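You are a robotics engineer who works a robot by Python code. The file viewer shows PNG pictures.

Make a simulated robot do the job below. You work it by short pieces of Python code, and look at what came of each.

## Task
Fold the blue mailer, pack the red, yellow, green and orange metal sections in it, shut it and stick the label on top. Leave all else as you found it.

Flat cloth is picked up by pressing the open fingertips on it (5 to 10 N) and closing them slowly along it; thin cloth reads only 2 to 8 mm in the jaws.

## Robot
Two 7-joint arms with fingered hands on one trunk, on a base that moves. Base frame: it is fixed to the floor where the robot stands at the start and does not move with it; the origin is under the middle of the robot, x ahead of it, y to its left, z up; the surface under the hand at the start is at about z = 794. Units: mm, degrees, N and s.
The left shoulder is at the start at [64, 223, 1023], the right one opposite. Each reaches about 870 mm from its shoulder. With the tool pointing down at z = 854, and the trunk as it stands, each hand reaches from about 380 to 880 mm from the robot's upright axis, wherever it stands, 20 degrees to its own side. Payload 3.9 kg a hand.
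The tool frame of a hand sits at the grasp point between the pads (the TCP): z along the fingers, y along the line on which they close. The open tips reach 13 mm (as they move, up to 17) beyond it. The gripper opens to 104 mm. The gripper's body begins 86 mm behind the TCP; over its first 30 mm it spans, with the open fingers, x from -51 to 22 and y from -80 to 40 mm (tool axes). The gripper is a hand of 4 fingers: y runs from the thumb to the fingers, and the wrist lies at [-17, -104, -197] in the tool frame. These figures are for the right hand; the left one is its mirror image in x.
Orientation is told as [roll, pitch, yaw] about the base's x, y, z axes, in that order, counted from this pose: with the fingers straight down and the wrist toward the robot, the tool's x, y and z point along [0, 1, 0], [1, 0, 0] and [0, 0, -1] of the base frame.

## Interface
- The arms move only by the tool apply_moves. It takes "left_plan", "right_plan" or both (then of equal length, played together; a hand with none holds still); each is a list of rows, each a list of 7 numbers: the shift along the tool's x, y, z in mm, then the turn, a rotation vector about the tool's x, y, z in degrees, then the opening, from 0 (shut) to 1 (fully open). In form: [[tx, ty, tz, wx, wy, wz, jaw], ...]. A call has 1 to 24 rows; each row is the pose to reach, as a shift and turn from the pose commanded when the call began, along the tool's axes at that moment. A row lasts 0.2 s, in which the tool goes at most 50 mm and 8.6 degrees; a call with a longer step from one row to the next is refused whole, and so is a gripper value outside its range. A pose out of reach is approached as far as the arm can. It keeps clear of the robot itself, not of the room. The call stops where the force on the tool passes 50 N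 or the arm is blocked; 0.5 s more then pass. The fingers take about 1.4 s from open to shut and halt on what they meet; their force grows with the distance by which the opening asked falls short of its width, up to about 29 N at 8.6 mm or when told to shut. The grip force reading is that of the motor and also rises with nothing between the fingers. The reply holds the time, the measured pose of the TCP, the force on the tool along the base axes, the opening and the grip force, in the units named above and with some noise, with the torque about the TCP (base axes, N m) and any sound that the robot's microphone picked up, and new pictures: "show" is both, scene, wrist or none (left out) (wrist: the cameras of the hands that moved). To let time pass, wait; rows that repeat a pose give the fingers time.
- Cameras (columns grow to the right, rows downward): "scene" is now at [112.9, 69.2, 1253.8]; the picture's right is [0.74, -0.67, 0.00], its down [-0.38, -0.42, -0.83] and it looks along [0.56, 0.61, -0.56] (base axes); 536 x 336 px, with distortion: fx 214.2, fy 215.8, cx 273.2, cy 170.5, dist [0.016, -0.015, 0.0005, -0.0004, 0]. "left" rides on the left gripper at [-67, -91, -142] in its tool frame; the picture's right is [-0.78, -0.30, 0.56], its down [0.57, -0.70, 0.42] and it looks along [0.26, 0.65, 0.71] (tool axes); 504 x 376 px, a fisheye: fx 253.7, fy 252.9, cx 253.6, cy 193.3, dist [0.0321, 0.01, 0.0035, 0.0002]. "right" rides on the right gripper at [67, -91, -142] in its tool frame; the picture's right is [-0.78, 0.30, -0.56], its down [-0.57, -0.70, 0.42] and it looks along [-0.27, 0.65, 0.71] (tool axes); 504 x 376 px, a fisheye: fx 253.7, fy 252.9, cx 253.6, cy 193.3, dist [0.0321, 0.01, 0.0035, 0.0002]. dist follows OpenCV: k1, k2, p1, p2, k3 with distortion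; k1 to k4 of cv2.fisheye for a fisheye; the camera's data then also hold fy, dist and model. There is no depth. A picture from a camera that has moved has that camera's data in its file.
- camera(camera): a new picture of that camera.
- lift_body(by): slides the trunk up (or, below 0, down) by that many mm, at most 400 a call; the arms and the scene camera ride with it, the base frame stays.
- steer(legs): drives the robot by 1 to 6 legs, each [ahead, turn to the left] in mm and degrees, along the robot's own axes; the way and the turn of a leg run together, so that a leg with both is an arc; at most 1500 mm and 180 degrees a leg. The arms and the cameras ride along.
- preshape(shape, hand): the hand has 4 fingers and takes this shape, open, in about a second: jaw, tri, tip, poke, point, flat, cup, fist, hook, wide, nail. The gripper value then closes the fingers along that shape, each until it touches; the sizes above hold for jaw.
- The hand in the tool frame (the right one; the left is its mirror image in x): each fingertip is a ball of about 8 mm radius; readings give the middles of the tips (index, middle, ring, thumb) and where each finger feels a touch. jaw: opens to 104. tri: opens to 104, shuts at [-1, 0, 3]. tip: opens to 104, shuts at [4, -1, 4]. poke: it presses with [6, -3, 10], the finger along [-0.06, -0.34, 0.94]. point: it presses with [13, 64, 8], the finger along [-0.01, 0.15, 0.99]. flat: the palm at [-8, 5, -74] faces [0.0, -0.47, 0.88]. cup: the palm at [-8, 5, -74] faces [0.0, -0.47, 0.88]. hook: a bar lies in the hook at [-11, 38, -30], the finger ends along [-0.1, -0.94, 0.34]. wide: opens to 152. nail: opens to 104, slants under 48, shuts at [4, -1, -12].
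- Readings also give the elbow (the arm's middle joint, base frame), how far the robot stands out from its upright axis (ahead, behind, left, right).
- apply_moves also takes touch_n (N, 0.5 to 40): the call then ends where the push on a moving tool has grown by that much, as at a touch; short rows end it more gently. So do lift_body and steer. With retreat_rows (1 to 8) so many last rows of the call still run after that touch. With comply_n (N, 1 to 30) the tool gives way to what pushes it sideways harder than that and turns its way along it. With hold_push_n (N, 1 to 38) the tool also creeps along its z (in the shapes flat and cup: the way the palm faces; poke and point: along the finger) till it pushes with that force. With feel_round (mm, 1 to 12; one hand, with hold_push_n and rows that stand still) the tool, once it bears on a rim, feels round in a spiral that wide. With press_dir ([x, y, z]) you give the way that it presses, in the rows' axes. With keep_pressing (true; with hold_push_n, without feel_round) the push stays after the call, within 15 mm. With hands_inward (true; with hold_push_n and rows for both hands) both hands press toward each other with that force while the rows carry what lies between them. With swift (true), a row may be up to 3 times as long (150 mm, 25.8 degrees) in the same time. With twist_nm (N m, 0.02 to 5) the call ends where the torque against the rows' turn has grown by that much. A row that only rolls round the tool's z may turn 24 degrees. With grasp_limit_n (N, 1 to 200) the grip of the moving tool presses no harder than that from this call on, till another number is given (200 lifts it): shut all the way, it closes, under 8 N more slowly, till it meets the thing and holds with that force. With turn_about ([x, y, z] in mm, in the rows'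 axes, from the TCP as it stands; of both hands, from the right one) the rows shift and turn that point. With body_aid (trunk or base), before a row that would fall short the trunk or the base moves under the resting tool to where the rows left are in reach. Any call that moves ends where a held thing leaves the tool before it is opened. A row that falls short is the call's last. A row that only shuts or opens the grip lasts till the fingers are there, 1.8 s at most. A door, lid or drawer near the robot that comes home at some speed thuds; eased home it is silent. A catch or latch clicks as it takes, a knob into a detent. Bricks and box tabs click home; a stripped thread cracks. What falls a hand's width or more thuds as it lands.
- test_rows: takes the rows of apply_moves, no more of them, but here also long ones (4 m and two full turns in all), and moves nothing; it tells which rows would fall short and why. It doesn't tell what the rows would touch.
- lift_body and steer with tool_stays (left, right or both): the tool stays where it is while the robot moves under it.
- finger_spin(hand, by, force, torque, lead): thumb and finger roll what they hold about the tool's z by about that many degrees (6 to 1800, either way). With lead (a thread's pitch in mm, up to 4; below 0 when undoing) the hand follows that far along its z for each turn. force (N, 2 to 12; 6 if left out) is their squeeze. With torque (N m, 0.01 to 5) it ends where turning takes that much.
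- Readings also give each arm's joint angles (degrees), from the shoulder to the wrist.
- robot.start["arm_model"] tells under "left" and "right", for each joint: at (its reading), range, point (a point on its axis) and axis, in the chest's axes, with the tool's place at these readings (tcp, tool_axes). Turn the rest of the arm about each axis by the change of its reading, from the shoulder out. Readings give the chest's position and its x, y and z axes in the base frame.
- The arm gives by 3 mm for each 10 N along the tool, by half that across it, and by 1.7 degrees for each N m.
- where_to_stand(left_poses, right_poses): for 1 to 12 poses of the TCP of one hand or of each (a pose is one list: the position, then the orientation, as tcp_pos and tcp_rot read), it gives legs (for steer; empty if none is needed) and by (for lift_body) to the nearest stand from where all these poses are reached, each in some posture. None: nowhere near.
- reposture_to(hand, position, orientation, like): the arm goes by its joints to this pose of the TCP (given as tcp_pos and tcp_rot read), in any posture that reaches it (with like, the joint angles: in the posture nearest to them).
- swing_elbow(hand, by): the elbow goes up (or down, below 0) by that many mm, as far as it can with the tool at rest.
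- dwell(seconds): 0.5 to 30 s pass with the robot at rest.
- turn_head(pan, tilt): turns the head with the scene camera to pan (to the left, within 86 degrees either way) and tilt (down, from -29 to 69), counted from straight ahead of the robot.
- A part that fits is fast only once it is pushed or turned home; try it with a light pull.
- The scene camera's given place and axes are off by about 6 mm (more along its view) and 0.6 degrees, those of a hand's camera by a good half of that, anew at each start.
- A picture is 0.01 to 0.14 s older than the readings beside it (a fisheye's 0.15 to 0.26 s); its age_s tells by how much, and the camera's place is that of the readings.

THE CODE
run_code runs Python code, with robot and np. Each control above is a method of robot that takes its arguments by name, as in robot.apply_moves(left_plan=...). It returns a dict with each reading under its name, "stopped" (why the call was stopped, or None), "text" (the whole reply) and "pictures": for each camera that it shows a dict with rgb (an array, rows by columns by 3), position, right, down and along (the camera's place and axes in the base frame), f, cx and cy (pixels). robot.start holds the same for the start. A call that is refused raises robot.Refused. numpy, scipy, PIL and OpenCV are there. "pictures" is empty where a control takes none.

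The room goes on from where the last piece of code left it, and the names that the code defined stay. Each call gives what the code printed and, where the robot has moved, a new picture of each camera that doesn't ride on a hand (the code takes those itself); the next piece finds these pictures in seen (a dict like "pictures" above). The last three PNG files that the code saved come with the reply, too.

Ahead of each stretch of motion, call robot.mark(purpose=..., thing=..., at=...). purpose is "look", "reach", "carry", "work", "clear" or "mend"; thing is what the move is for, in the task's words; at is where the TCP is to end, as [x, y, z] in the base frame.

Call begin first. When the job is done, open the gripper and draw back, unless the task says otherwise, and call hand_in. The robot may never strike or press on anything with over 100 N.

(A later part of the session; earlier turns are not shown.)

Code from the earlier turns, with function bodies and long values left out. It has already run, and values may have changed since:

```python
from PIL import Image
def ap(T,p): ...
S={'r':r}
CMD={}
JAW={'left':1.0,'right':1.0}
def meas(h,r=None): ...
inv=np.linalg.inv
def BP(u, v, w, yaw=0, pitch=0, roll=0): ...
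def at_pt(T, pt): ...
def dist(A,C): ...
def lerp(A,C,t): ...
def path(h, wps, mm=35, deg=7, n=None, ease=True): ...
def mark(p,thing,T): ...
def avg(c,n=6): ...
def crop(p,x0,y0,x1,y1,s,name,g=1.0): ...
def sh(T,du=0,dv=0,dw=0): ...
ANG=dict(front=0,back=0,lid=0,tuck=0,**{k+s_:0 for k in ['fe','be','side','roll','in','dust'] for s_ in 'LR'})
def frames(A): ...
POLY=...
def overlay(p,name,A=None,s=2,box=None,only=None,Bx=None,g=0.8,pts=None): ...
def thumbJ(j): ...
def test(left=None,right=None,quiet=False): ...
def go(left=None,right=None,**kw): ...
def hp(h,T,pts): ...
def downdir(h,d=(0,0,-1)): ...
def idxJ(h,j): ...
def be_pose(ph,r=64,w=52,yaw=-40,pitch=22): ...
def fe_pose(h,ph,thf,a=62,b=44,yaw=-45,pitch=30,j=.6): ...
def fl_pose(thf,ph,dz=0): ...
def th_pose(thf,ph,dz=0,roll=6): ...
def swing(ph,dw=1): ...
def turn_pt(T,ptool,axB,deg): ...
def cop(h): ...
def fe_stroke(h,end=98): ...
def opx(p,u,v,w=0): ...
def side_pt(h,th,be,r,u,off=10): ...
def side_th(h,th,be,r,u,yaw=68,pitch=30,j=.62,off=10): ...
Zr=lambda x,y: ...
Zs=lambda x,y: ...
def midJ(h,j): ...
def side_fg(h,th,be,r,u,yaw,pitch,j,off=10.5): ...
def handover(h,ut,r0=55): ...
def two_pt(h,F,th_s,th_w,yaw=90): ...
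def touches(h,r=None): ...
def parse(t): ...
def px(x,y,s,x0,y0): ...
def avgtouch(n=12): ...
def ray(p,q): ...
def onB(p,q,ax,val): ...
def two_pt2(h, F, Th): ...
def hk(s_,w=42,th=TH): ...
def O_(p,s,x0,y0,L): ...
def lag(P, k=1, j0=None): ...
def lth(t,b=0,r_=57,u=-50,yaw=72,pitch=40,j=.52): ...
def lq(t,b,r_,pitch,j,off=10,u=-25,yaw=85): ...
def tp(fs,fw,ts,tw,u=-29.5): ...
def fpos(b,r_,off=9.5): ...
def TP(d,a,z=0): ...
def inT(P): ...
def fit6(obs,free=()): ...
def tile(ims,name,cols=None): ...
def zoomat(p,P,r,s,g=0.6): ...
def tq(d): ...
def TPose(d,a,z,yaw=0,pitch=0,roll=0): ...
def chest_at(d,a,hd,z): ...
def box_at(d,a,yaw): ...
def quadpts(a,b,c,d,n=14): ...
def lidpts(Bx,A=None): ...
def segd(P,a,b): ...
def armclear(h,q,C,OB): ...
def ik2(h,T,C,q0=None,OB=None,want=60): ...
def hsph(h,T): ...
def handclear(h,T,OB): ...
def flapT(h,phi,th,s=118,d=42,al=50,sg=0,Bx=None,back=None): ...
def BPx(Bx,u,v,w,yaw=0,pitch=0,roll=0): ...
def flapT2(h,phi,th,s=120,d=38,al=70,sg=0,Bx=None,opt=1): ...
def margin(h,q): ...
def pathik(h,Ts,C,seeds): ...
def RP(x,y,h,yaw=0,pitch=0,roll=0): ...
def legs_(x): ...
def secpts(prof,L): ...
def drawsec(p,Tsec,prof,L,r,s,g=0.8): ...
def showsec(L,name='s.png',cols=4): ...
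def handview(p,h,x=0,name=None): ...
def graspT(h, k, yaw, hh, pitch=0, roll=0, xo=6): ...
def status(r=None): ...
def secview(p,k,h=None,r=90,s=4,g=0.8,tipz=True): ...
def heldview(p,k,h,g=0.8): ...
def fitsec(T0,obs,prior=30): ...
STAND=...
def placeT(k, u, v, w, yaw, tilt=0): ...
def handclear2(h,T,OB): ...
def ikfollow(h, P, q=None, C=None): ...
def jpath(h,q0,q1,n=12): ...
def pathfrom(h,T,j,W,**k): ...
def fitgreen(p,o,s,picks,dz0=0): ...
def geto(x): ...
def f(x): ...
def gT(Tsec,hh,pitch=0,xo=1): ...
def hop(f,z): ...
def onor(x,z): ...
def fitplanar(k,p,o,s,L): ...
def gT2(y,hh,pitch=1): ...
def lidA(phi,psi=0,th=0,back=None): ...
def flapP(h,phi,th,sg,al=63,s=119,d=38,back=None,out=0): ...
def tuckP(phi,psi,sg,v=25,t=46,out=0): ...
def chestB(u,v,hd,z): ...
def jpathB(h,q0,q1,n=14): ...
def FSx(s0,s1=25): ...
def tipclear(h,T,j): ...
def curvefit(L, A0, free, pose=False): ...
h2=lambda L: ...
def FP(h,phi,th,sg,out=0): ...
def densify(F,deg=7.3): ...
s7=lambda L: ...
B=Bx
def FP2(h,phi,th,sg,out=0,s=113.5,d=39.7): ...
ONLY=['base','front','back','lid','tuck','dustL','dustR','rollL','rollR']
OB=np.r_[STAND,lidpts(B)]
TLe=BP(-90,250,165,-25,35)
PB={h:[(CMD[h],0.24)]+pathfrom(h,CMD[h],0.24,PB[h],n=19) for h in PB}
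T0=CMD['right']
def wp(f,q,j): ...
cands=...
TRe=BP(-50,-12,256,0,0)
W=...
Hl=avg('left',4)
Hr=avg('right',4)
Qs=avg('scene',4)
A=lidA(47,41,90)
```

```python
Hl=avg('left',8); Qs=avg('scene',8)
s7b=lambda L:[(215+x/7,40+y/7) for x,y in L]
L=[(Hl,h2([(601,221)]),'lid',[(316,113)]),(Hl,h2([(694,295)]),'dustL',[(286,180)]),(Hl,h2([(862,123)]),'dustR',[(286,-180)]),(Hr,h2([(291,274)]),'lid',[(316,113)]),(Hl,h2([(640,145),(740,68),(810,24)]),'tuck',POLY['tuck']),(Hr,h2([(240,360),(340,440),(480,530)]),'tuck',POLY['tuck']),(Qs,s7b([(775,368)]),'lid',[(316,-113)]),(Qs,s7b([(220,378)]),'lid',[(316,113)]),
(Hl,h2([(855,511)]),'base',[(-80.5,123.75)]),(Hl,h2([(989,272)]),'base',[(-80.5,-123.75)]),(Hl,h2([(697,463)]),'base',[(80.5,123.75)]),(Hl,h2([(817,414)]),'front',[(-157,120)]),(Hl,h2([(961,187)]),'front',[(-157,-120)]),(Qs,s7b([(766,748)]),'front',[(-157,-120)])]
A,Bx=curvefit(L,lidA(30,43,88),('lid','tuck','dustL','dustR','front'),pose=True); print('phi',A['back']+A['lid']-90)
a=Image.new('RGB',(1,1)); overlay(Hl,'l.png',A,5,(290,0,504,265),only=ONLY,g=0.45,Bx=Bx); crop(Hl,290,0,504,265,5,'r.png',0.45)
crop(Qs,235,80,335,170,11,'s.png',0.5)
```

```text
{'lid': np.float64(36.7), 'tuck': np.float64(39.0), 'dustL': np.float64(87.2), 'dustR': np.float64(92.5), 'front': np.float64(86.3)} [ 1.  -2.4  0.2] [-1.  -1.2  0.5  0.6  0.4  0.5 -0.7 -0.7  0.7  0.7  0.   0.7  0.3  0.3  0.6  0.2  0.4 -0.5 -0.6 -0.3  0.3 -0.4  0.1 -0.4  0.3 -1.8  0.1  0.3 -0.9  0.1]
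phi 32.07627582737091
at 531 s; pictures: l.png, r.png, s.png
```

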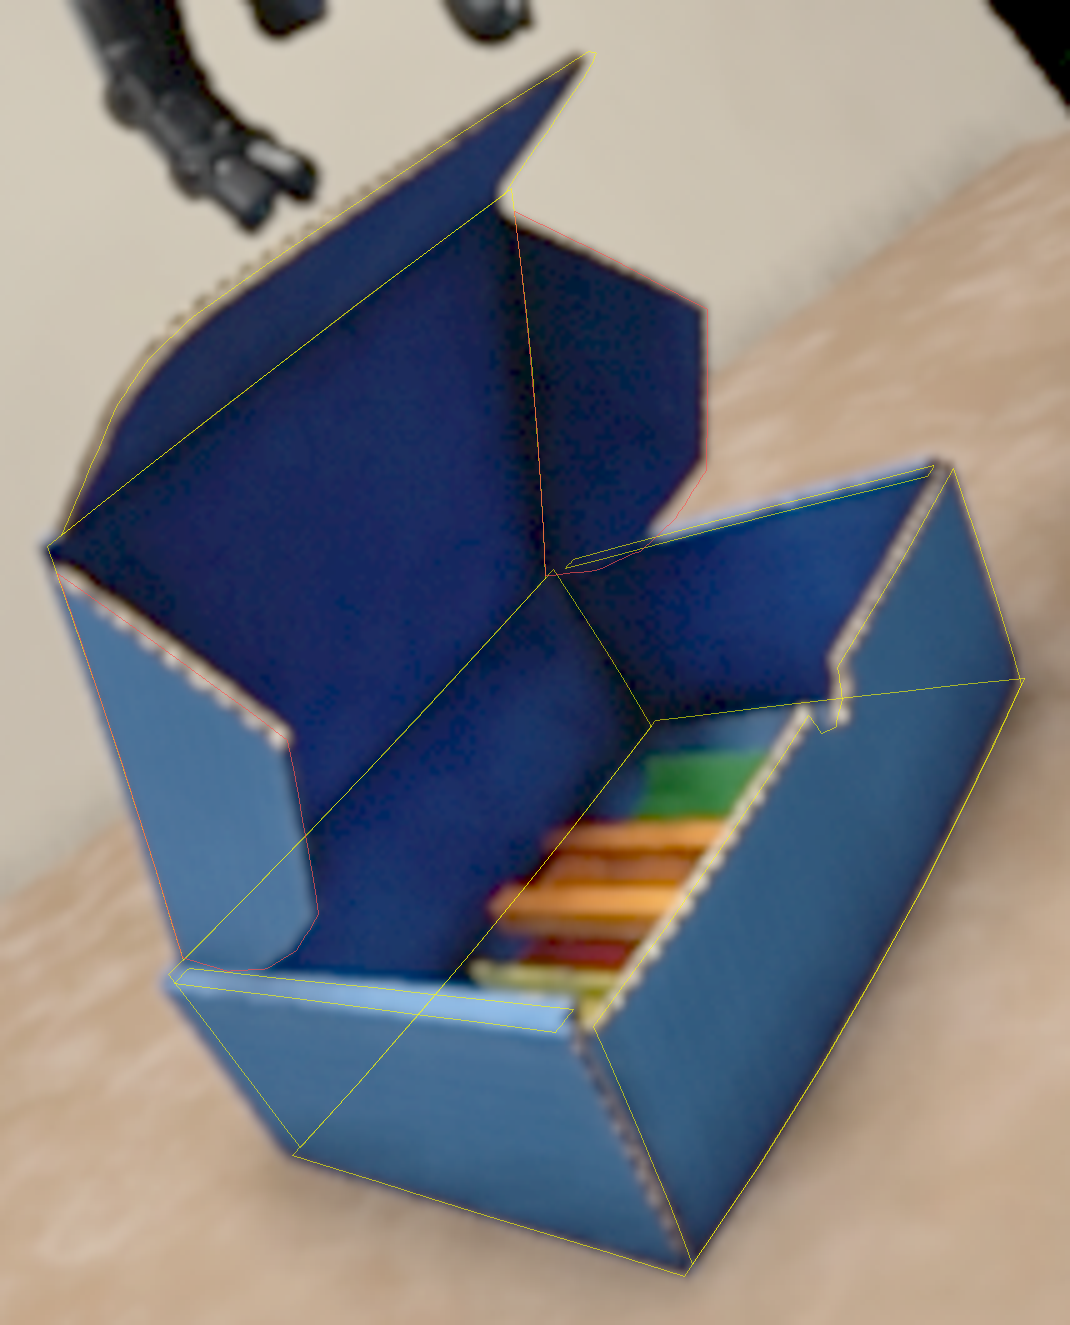

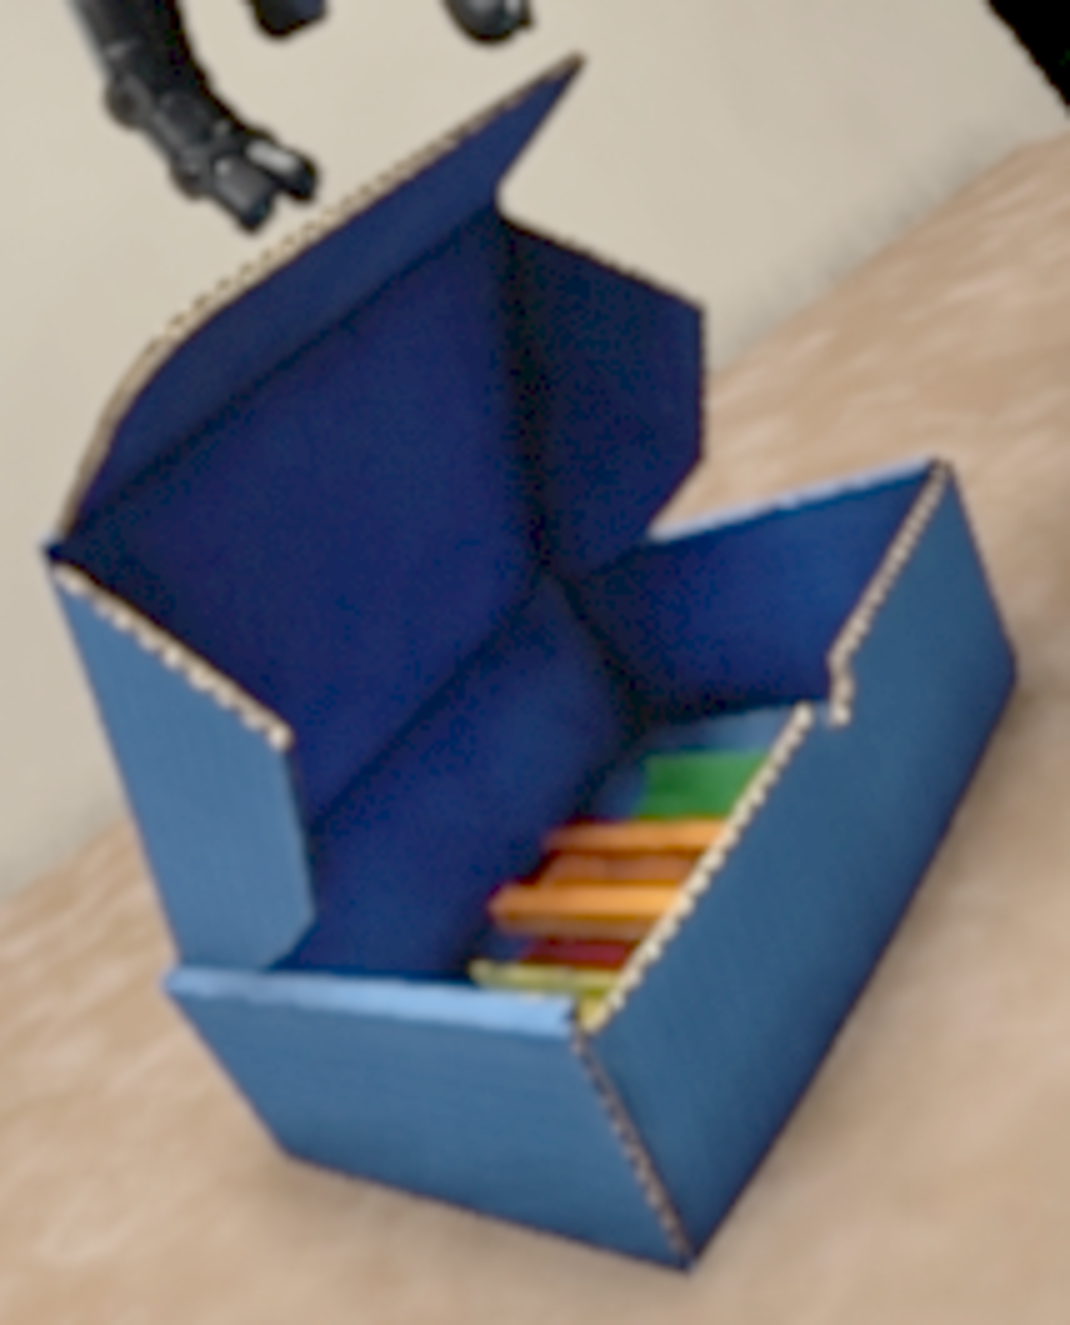

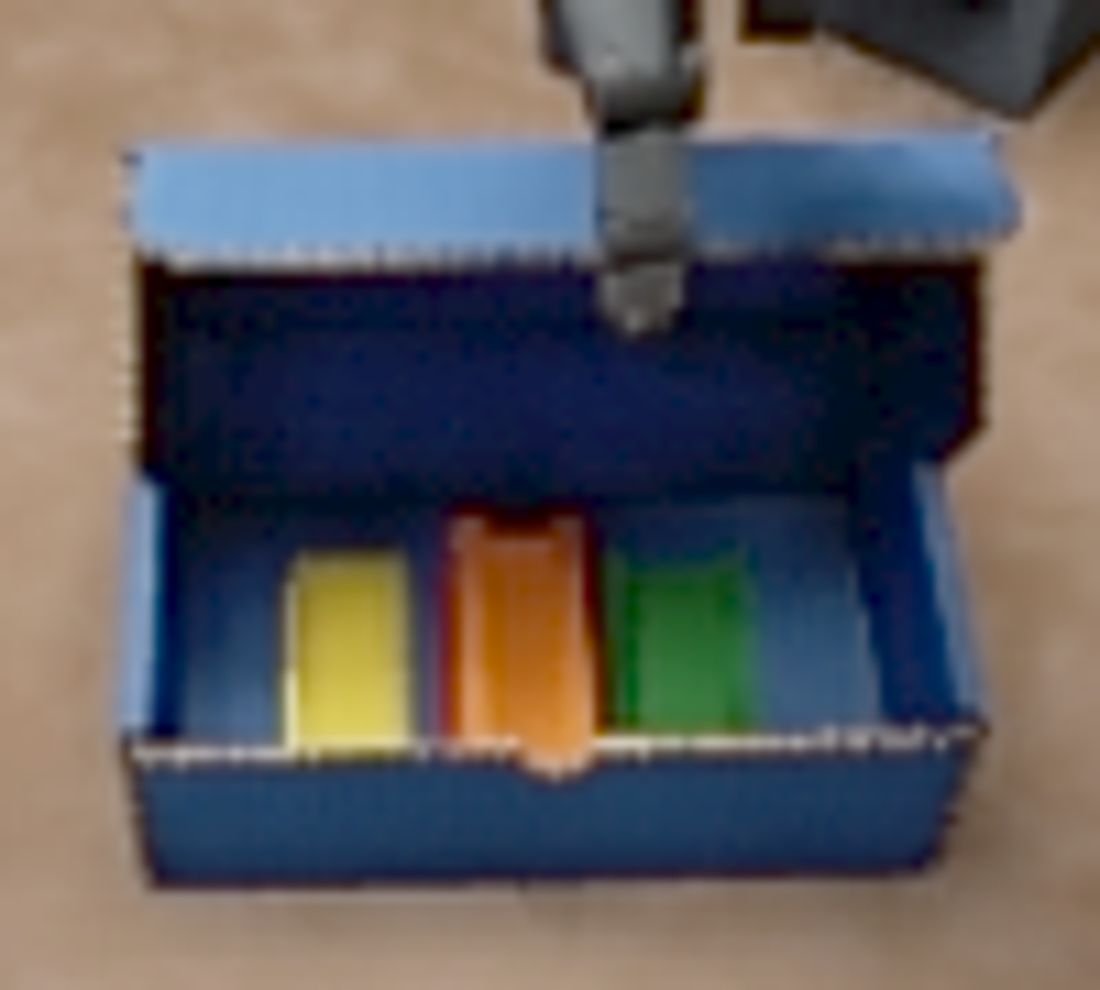

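```python
B=Bx; ANG.update(A)
def strad(phi,psi,t,j=0.8,pmin=-12,lift=0,v=0,press=0):
    Fm=frames(lidA(phi,psi)); Tc=ap(Fm['tuck'],[316+t,v,1.5-9.8]); Tc[2]+=lift
    th=thumbJ(j); fi=np.array([0,8+51*j,4.0])
    def pose(p): return at_pt(BP(*Tc,0,p),th)
    def gap(p): return -(ap(inv(B@Fm['lid']),ap(pose(p),fi))[2])-8.5+press
    ps=np.linspace(-40,45,341); g=np.array([gap(p) for p in ps]); p=ps[np.argmin(np.abs(g))]
    return pose(max(p,pmin)),p
KS=[(32,39,54),(33,47,53),(35,54,52),(39,58,51),(44,62,50),(48,67,49),(51,74,47.5),(52.5,82,46),(54,90,45),(55.5,97,44),(57,102,43),(58,104,43)]
for k in KS: T,p=strad(*k); print(k,round(p,1),np.round((inv(B)@T)[:3,3]))
T1,_=strad(*KS[0],lift=14); T1b,_=strad(*KS[0],lift=3)
P=path('right',[(T1,0.8),(T1b,0.8)],mm=22)+[(strad(*k)[0],0.8) for k in KS[1:]]
print([round(dist(a[0],b[0])[0]) for a,b in zip(P[:-1],P[1:])])
print(test(right=P+[(strad(70,100,42)[0],0.8)]))
```

```text
(32, 39, 54) -35.2 [  4.  -0. 231.]
(33, 47, 53) -30.5 [ -1.  -0. 221.]
(35, 54, 52) -25.8 [ -7.   0. 210.]
(39, 58, 51) -20.8 [-15.  -0. 196.]
(44, 62, 50) -14.8 [-25.   0. 179.]
(48, 67, 49) -9.5 [-30.   0. 166.]
(51, 74, 47.5) -5.5 [-31.  -0. 156.]
(52.5, 82, 46) -3.0 [-29.  -0. 149.]
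(54, 90, 45) -1.0 [-26.  -0. 142.]
(55.5, 97, 44) 0.5 [-23.  -0. 136.]
(57, 102, 43) 1.5 [-21.   0. 131.]
(58, 104, 43) 2.5 [-20.  -0. 128.]
[22, 22, 11, 13, 13, 16, 19, 14, 10, 7, 8, 7, 5, 3]
test 16 ['every row is in reach']
True
at 531 s; pictures: scene
```

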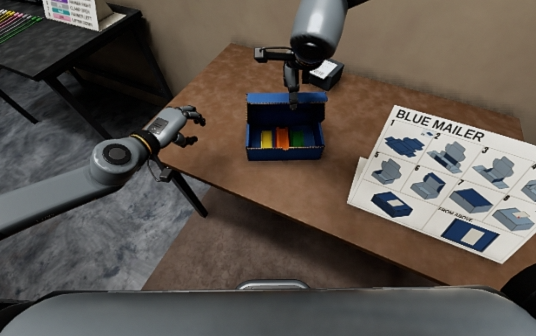

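```python
import inspect
print(status())
print(len(P), KS)
print(ANG)
pl=avg('left',3); ps=avg('scene',3)
crop(pl,0,0,504,376,2,'a.png')
crop(ps,0,0,536,336,2,'b.png')
```

```text
left tcp [ 54.3 321.7 165.3] elbow [-459.1  229.1  370.5] arm clear 227 hand clear 123 chest 1214.8
right tcp [199.5 543.8 256.1] elbow [ 36.  872.4 643. ] arm clear 135 hand clear 59 chest 1214.8
None
15 [(32, 39, 54), (33, 47, 53), (35, 54, 52), (39, 58, 51), (44, 62, 50), (48, 67, 49), (51, 74, 47.5), (52.5, 82, 46), (54, 90, 45), (55.5, 97, 44), (57, 102, 43), (58, 104, 43)]
{'front': np.float64(86.32112623979232), 'back': 85.4, 'lid': np.float64(36.6762758273709), 'tuck': np.float64(39.01425239463727), 'feL': np.float64(90.1890967786421), 'feR': np.float64(96.241688041732), 'beL': np.float64(90.16889185337422), 'beR': np.float64(87.96429544812996), 'sideL': 90, 'sideR': 90, 'rollL': 90, 'rollR': 90, 'inL': 90, 'inR': 90, 'dustL': np.float64(87.23425667407388), 'dustR': np.float64(92.49672955241901)}
at 531 s; pictures: a.png, b.png
```

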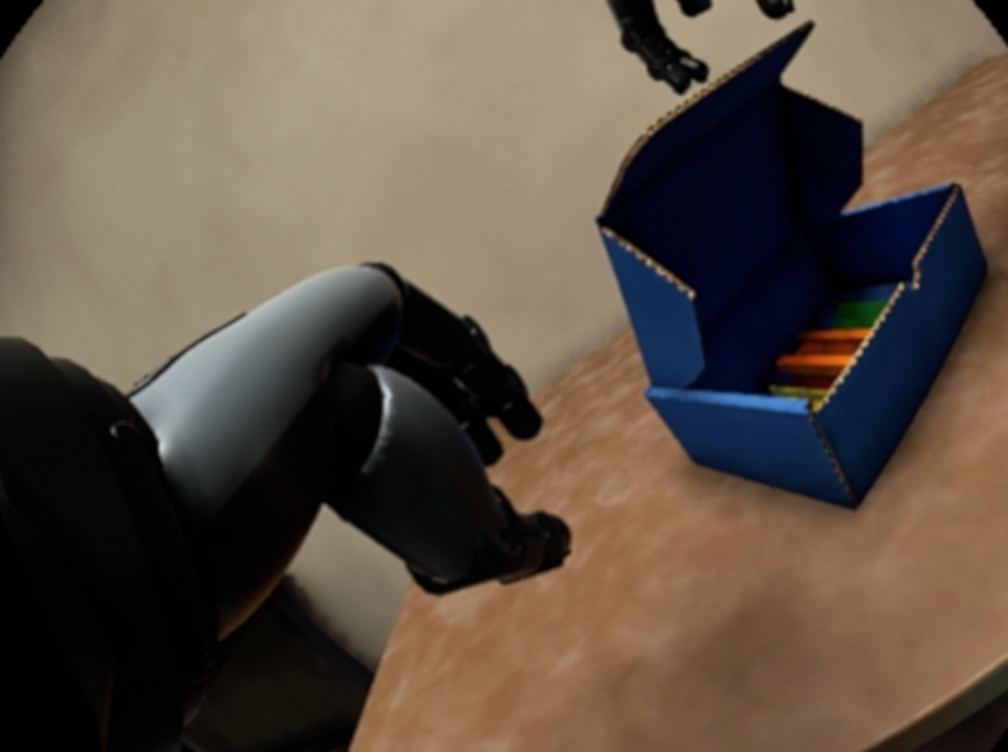

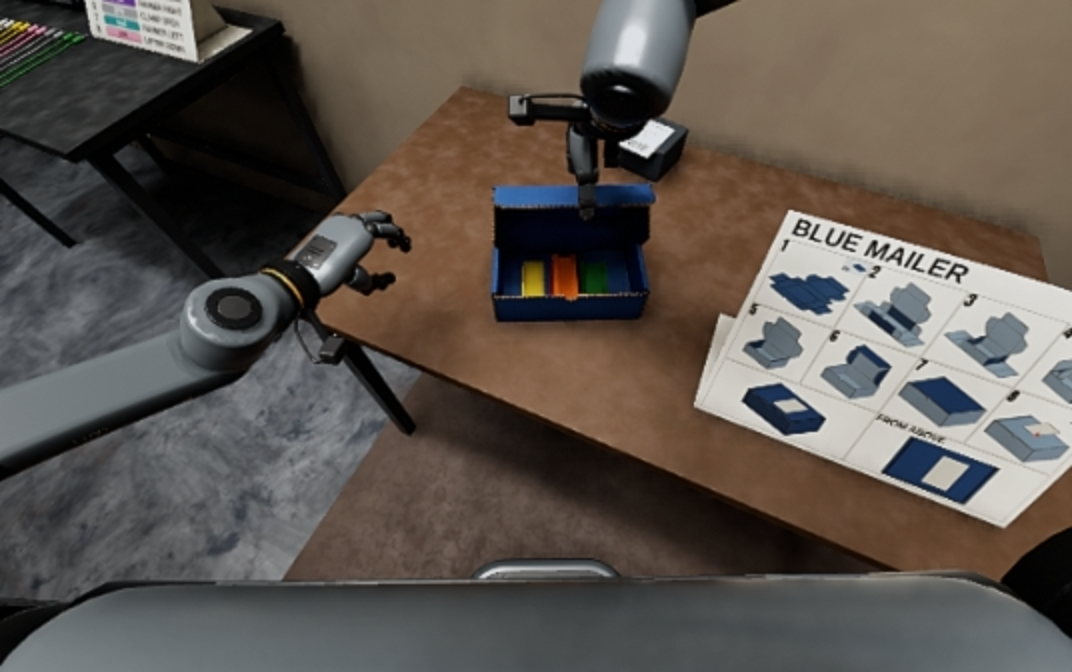

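```python
def showP(P,h='right'):
    for T,j in P:
        Tb=inv(B)@T
        th=ap(Tb,thumbJ(j)); fi=ap(Tb,[0,8+51*j,4.0])
        print(np.round(Tb[:3,3]),'pitch',round(np.degrees(np.arctan2(Tb[0,2],-Tb[2,2])),1),'j',round(j,2),'thumb',np.round(th),'fing',np.round(fi))
showP([(CMD['right'],JAW['right'])]+P)
for phi,psi in [(32,39),(48,67),(58,104),(64,102),(70,100),(80,95),(90,90)]:
    Fm=frames(lidA(phi,psi)); print(phi,psi,'crease',np.round(ap(Fm['tuck'],[316,0,1.5])),'tip',np.round(ap(Fm['tuck'],[316+69,0,1.5])))
Fm=frames(ANG); print(POLY['front'], POLY['tuck']); print(ap(Fm['front'],np.c_[np.array(POLY['front']),np.full(len(POLY['front']),1.5)]).round(1))
```

```text
[-51.  -9. 256.] pitch -0.0 j 0.7 thumb [-96.  -9. 254.] fing [ -7. -10. 252.]
[-39.  -7. 254.] pitch -2.5 j 0.72 thumb [-85.  -7. 253.] fing [  5.  -8. 248.]
[-18.  -4. 249.] pitch -7.2 j 0.76 thumb [-66.  -4. 253.] fing [ 28.  -4. 240.]
[  3.  -0. 245.] pitch -11.8 j 0.8 thumb [-46.  -0. 253.] fing [ 50.  -0. 231.]
[  4.  -0. 234.] pitch -12.0 j 0.8 thumb [-45.  -0. 243.] fing [ 51.  -0. 220.]
[ -1.  -0. 221.] pitch -12.0 j 0.8 thumb [-50.  -0. 230.] fing [ 46.  -0. 207.]
[ -7.   0. 210.] pitch -12.0 j 0.8 thumb [-56.   0. 219.] fing [ 40.   0. 196.]
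[-15.  -0. 196.] pitch -12.0 j 0.8 thumb [-65.  -0. 205.] fing [ 31.  -0. 182.]
[-25.   0. 179.] pitch -12.0 j 0.8 thumb [-74.   0. 188.] fing [ 22.   0. 165.]
[-30.   0. 166.] pitch -9.5 j 0.8 thumb [-80.   0. 172.] fing [ 18.   0. 154.]
[-31.  -0. 156.] pitch -5.5 j 0.8 thumb [-81.  -0. 159.] fing [ 17.  -0. 147.]
[-29.  -0. 149.] pitch -3.0 j 0.8 thumb [-79.  -0. 149.] fing [ 20.  -0. 142.]
[-26.  -0. 142.] pitch -1.0 j 0.8 thumb [-76.  -0. 141.] fing [ 23.  -0. 137.]
[-23.  -0. 136.] pitch 0.5 j 0.8 thumb [-73.  -0. 134.] fing [ 26.  -0. 132.]
[-21.   0. 131.] pitch 1.5 j 0.8 thumb [-71.   0. 128.] fing [ 28.   0. 128.]
[-20.  -0. 128.] pitch 2.5 j 0.8 thumb [-70.  -0. 124.] fing [ 29.  -0. 127.]
32 39 crease [  3.   0. 213.] tip [-63.   0. 235.]
48 67 crease [-31.   0. 184.] tip [-94.   0. 155.]
58 104 crease [-48.   0. 162.] tip [-69.   0.  97.]
64 102 crease [-56.   0. 148.] tip [-72.   0.  81.]
70 100 crease [-62.   0. 132.] tip [-74.   0.  65.]
80 95 crease [-69.   0. 106.] tip [-75.   0.  37.]
90 90 crease [-72.   0.  78.] tip [-72.   0.   9.]
[(-80.5, -120), (-157, -120), (-157, -10.5), (-149.6, -7.4), (-146.5, 0), (-149.6, 7.4), (-157, 10.5), (-157, 120), (-80.5, 120)] [(316, -108), (368, -108), (380, -103), (385, -91), (385, 91), (380, 103), (368, 108), (316, 108)]
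[[ -80.5 -120.     1.5]
 [ -85.4 -120.    77.8]
 [ -85.4  -10.5   77.8]
 [ -84.9   -7.4   70.5]
 [ -84.7    0.    67.4]
 [ -84.9    7.4   70.5]
 [ -85.4   10.5   77.8]
 [ -85.4  120.    77.8]
 [ -80.5  120.     1.5]]
at 531 s; pictures: none, as the robot has not moved
```

```python
mark('work','blue mailer',P[-1][0])
r=go(right=P)
pl=avg('left',3); ps=avg('scene',3)
overlay(pl,'a.png',lidA(58,104,90),s=4,box=(270,20,504,270),only=('lid','tuck','front','dustL','sideL'))
crop(pl,270,20,504,270,4,'b.png')
crop(ps,200,40,380,180,5,'c.png')
```

```text
t 534.5 stopped: None
  > right_touch: [[10.3, 46.0, 10.5], [-12.9, 51.5, 11.6], -, [0.1, -46.4, 8.5]]
  > right joints allow a turn about the tool's z of: [130.0, -20.0]
  right B [-21.3   0.9 129.9] [ 0.1 -2.7  0.1] F [-2.2  0.1  4.2] M [-3. -0. -3.] w 81.4 gf 0.0 err [2.  0.3] q [ 113   37 -125   91 -110   37  -87]
at 534 s; pictures: scene, a.png, b.png, c.png
```

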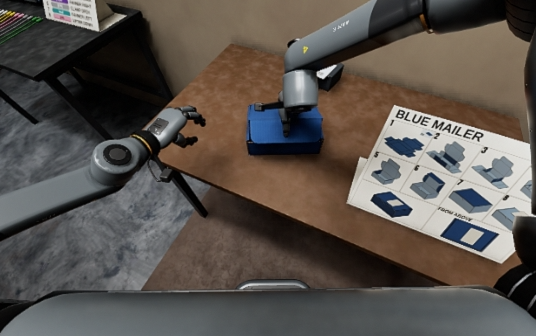

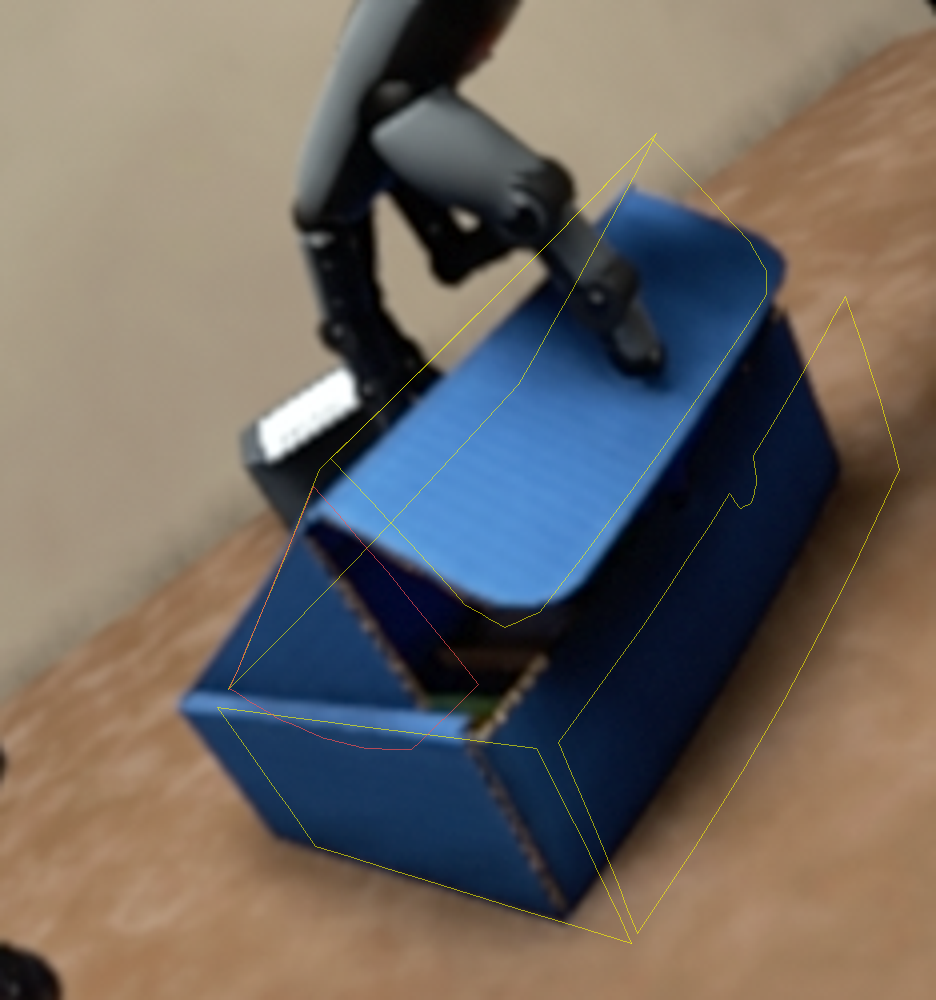

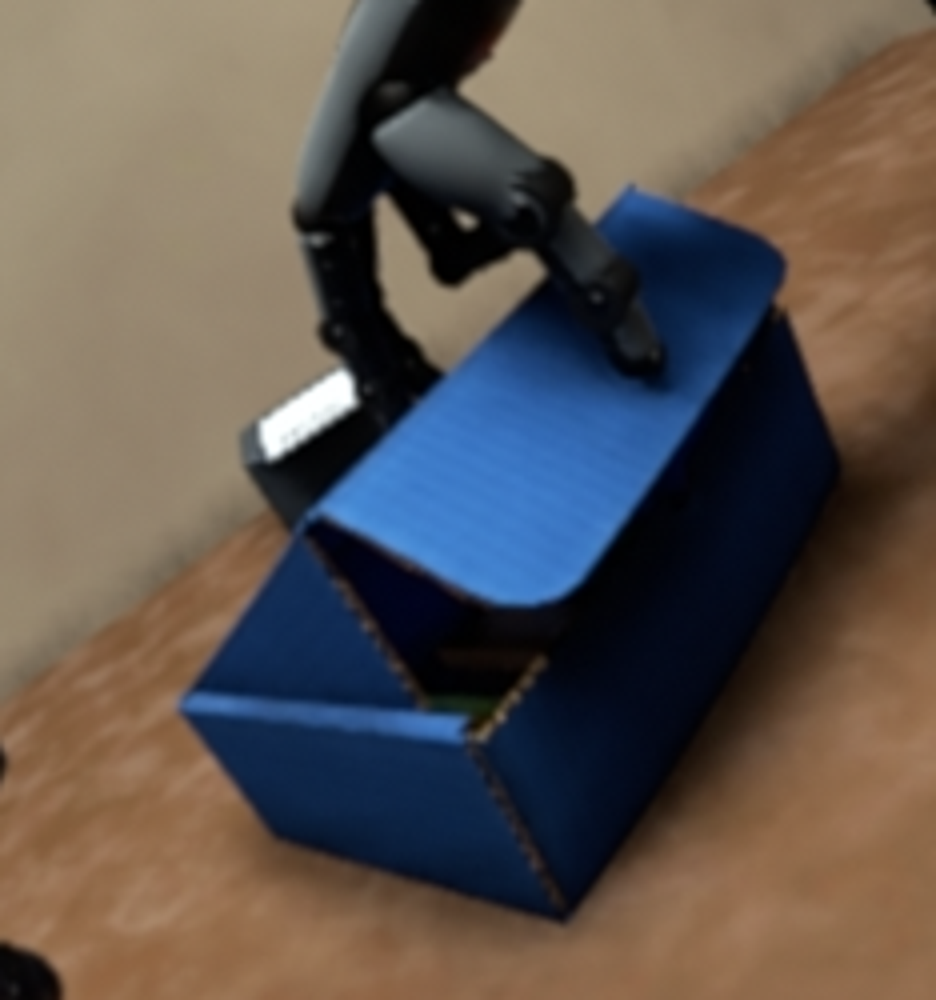

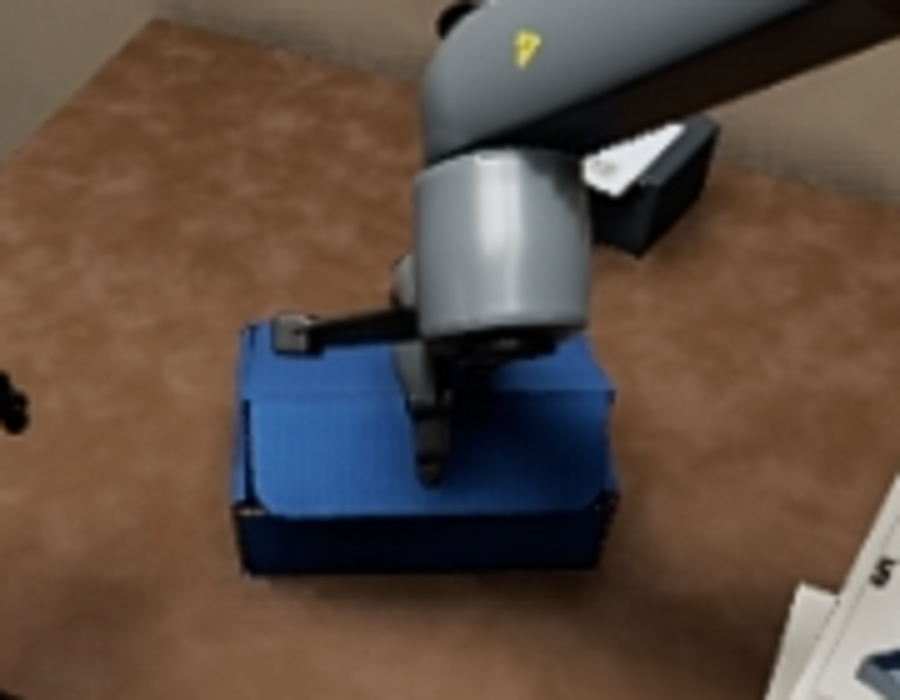

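```python
def c4(Q,x0=270,y0=20,s=4): return [(x0+a/s,y0+b/s) for a,b in Q]
def c5(Q): return [(200+a/5,40+b/5) for a,b in Q]
print(POLY['lid'],POLY['sideL'],POLY['dustL'],POLY['base'] if 'base' in POLY else POLY.keys())
L=[(pl,c4([(568,918)]),'base',[(-80.5,123.75)]),
   (pl,c4([(277,835)]),'base',[(80.5,123.75)]),
   (pl,c4([(838,468)]),'base',[(-80.5,-123.75)]),
   (ps,c5([(247,574)]),'base',[(-80.5,123.75)]),
   (ps,c5([(599,566)]),'base',[(-80.5,-123.75)]),
   (pl,c4([(318,510)]),'tuck',[(316,108)]),
   (pl,c4([(633,187)]),'tuck',[(316,-108)]),
   (pl,c4([(400,560),(480,600),(540,605),(580,582),(650,490),(720,392),(780,295),(785,258),(750,228),(690,205)]),'tuck',POLY['tuck'][::-1]),
   (ps,c5([(300,514),(430,514),(560,511)]),'tuck',[(385,-91),(385,91)]),
   (ps,c5([(300,401),(560,392)]),'tuck',[(316,-108),(316,108)]),
  ]
A1,B1=curvefit(L,lidA(58,70,90),['lid','tuck'],pose=True)
print('phi',A1['lid']+A1['back']-90)
overlay(pl,'a.png',A1,s=4,box=(270,20,504,270),only=('lid','tuck','front','dustL','sideL'),Bx=B1)
```

```text
[(157.5, -113), (316, -113), (316, 113), (157.5, 113)] [(-81, 123.75), (81, 123.75), (81, 201), (-81, 201)] [(159, 113), (170, 136), (186, 155), (205, 169), (228, 180), (286, 180), (308, 113)] [(-80.5, -123.75), (80.5, -123.75), (80.5, 123.75), (-80.5, 123.75)]
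{'lid': np.float64(69.1), 'tuck': np.float64(65.4)} [26.7 -0.2  0.3] [-0.6  0.9  1.1  0.2  1.5  0.4  0.1 -0.4 -0.7  0.1  1.5  0.7  0.5  0.6  1.2  0.1  0.9  0.1  0.7  1.2  0.6  0.7  0.9  0.9  0.6  1.   0.7  1.1  0. ]
phi 64.46687618249749
at 534 s; pictures: a.png
```

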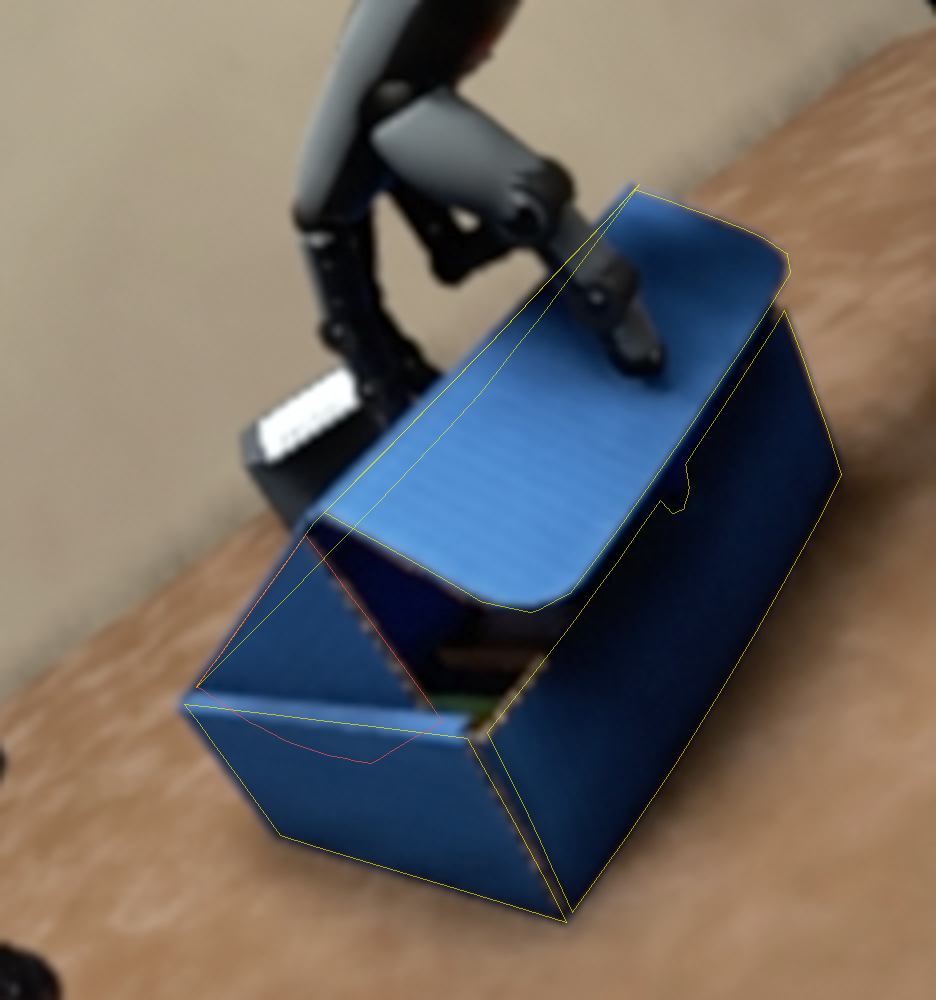

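```python
B=B1.copy(); ANG.update(lid=A1['lid'],tuck=A1['tuck'])
Tm=meas('right'); Fm=frames(A1)
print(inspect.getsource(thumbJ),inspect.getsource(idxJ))
print([k for k in S['r'] if 'right' in k]); print([l for l in S['r']['text'].split('\n') if 'fingertips' in l])
for T in (Tm,CMD['right']):
    print('thumb in tuck',ap(inv(B@Fm['tuck']),ap(T,thumbJ(.8))).round(1),'fing in lid',ap(inv(B@Fm['lid']),ap(T,[0,8+51*.8,4])).round(1))
def pinchP(phi,psi,t,s,dt=9.8,ds=9.0,v=0):
    Fm=frames(lidA(phi,psi)); a=ap(Fm['tuck'],[316+t,v,1.5-dt]); b=ap(Fm['lid'],[316-s,v,1.5-ds])
    D=np.linalg.norm(b-a); js=np.linspace(0,1,501)
    dd=np.array([np.linalg.norm(np.array([0,8+51*j,4.0])-thumbJ(j)) for j in js]); j=js[np.argmin(abs(dd-D))]
    e=np.array([0,8+51*j,4.0])-thumbJ(j)
    p=np.degrees(np.arctan2(b[2]-a[2],b[0]-a[0])+np.arctan2(e[2],e[1]))
    return at_pt(BP(*a,0,p),thumbJ(j)),j
for k in [(64.5,65,50,80),(62,75,49,79),(60,85,48,78),(60,95,47,77),(61,102,46,76),(66,102,46,76),(70,100,44,76)]:
    showP([pinchP(*k)]); print('     tip',ap(frames(lidA(*k[:2]))['tuck'],[385,0,1.5]).round())
```

```text
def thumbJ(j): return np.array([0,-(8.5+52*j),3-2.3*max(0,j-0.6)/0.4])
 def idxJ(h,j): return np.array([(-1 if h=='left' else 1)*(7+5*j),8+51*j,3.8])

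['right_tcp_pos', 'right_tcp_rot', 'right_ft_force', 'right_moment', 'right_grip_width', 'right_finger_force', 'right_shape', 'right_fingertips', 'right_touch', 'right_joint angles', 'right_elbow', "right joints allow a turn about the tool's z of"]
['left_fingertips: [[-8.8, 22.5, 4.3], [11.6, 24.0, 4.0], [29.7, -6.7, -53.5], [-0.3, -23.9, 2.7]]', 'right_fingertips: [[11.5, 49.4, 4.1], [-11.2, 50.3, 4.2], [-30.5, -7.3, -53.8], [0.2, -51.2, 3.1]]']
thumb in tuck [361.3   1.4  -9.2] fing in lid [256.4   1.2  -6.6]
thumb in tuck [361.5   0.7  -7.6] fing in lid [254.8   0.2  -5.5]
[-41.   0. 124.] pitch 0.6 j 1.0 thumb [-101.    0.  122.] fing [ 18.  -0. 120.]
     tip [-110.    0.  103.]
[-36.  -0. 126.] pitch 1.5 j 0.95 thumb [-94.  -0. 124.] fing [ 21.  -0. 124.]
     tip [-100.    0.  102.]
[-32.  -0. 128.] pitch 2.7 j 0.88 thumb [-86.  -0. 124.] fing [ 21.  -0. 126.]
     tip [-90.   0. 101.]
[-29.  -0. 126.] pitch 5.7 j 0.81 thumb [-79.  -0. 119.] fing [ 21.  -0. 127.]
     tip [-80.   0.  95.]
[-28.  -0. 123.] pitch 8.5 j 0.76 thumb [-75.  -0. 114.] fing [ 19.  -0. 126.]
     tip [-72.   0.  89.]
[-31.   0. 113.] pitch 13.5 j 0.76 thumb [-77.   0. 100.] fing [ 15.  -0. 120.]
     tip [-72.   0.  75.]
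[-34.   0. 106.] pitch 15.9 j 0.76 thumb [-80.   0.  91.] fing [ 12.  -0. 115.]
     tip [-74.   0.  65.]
at 534 s; pictures: none, as the robot has not moved
```

```python
KS=[(64.5,66,45.5,60.5),(63,75,45.5,60),(61.5,85,45.5,59),(61,94,45,58),(61.5,101,44.5,57.5)]
W=[pinchP(*k,dt=9.3,ds=7.5) for k in KS]
showP([(CMD['right'],JAW['right'])]+W)
P=path('right',W[1:],n=10)
mark('work','blue mailer',P[-1][0])
r=go(right=P+[P[-1]])
pl=avg('left',3); ps=avg('scene',3)
overlay(pl,'a.png',lidA(61.5,101,90),s=4,box=(270,20,504,270),only=('lid','tuck','front','dustL','sideL'))
crop(pl,270,20,504,270,4,'b.png')
crop(ps,200,40,380,180,5,'c.png')
```

```text
[-47.   0. 128.] pitch 2.5 j 0.8 thumb [-97.   1. 124.] fing [  2.   0. 127.]
[-47.  -0. 129.] pitch 3.1 j 0.8 thumb [-97.  -0. 124.] fing [  1.  -0. 127.]
[-45.  -0. 129.] pitch 5.4 j 0.76 thumb [-92.  -0. 123.] fing [  2.  -0. 130.]
[-41.  -0. 130.] pitch 8.3 j 0.7 thumb [-85.  -0. 121.] fing [  3.  -0. 132.]
[-39.  -0. 129.] pitch 11.5 j 0.65 thumb [-79.  -0. 118.] fing [  2.  -0. 134.]
[-37.  -0. 127.] pitch 14.6 j 0.6 thumb [-75.  -0. 114.] fing [  2.  -0. 133.]
t 537.2 stopped: None
  > right_touch: [[10.3, 33.2, 8.6], [-14.4, 37.0, 11.3], -, [0.1, -35.6, 9.1]]
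  > right joints allow a turn about the tool's z of: [300.0, -130.0]
  right B [-38.2  -0.5 128.9] [  0.2 -14.5  -0.1] F [-2.3  0.4  2.2] M [-1.  2. -1.] w 59.5 gf 2.2 err [2.1 0.2] q [ 112   36 -124   97 -135   46  -64]
at 537 s; pictures: scene, a.png, b.png, c.png
```

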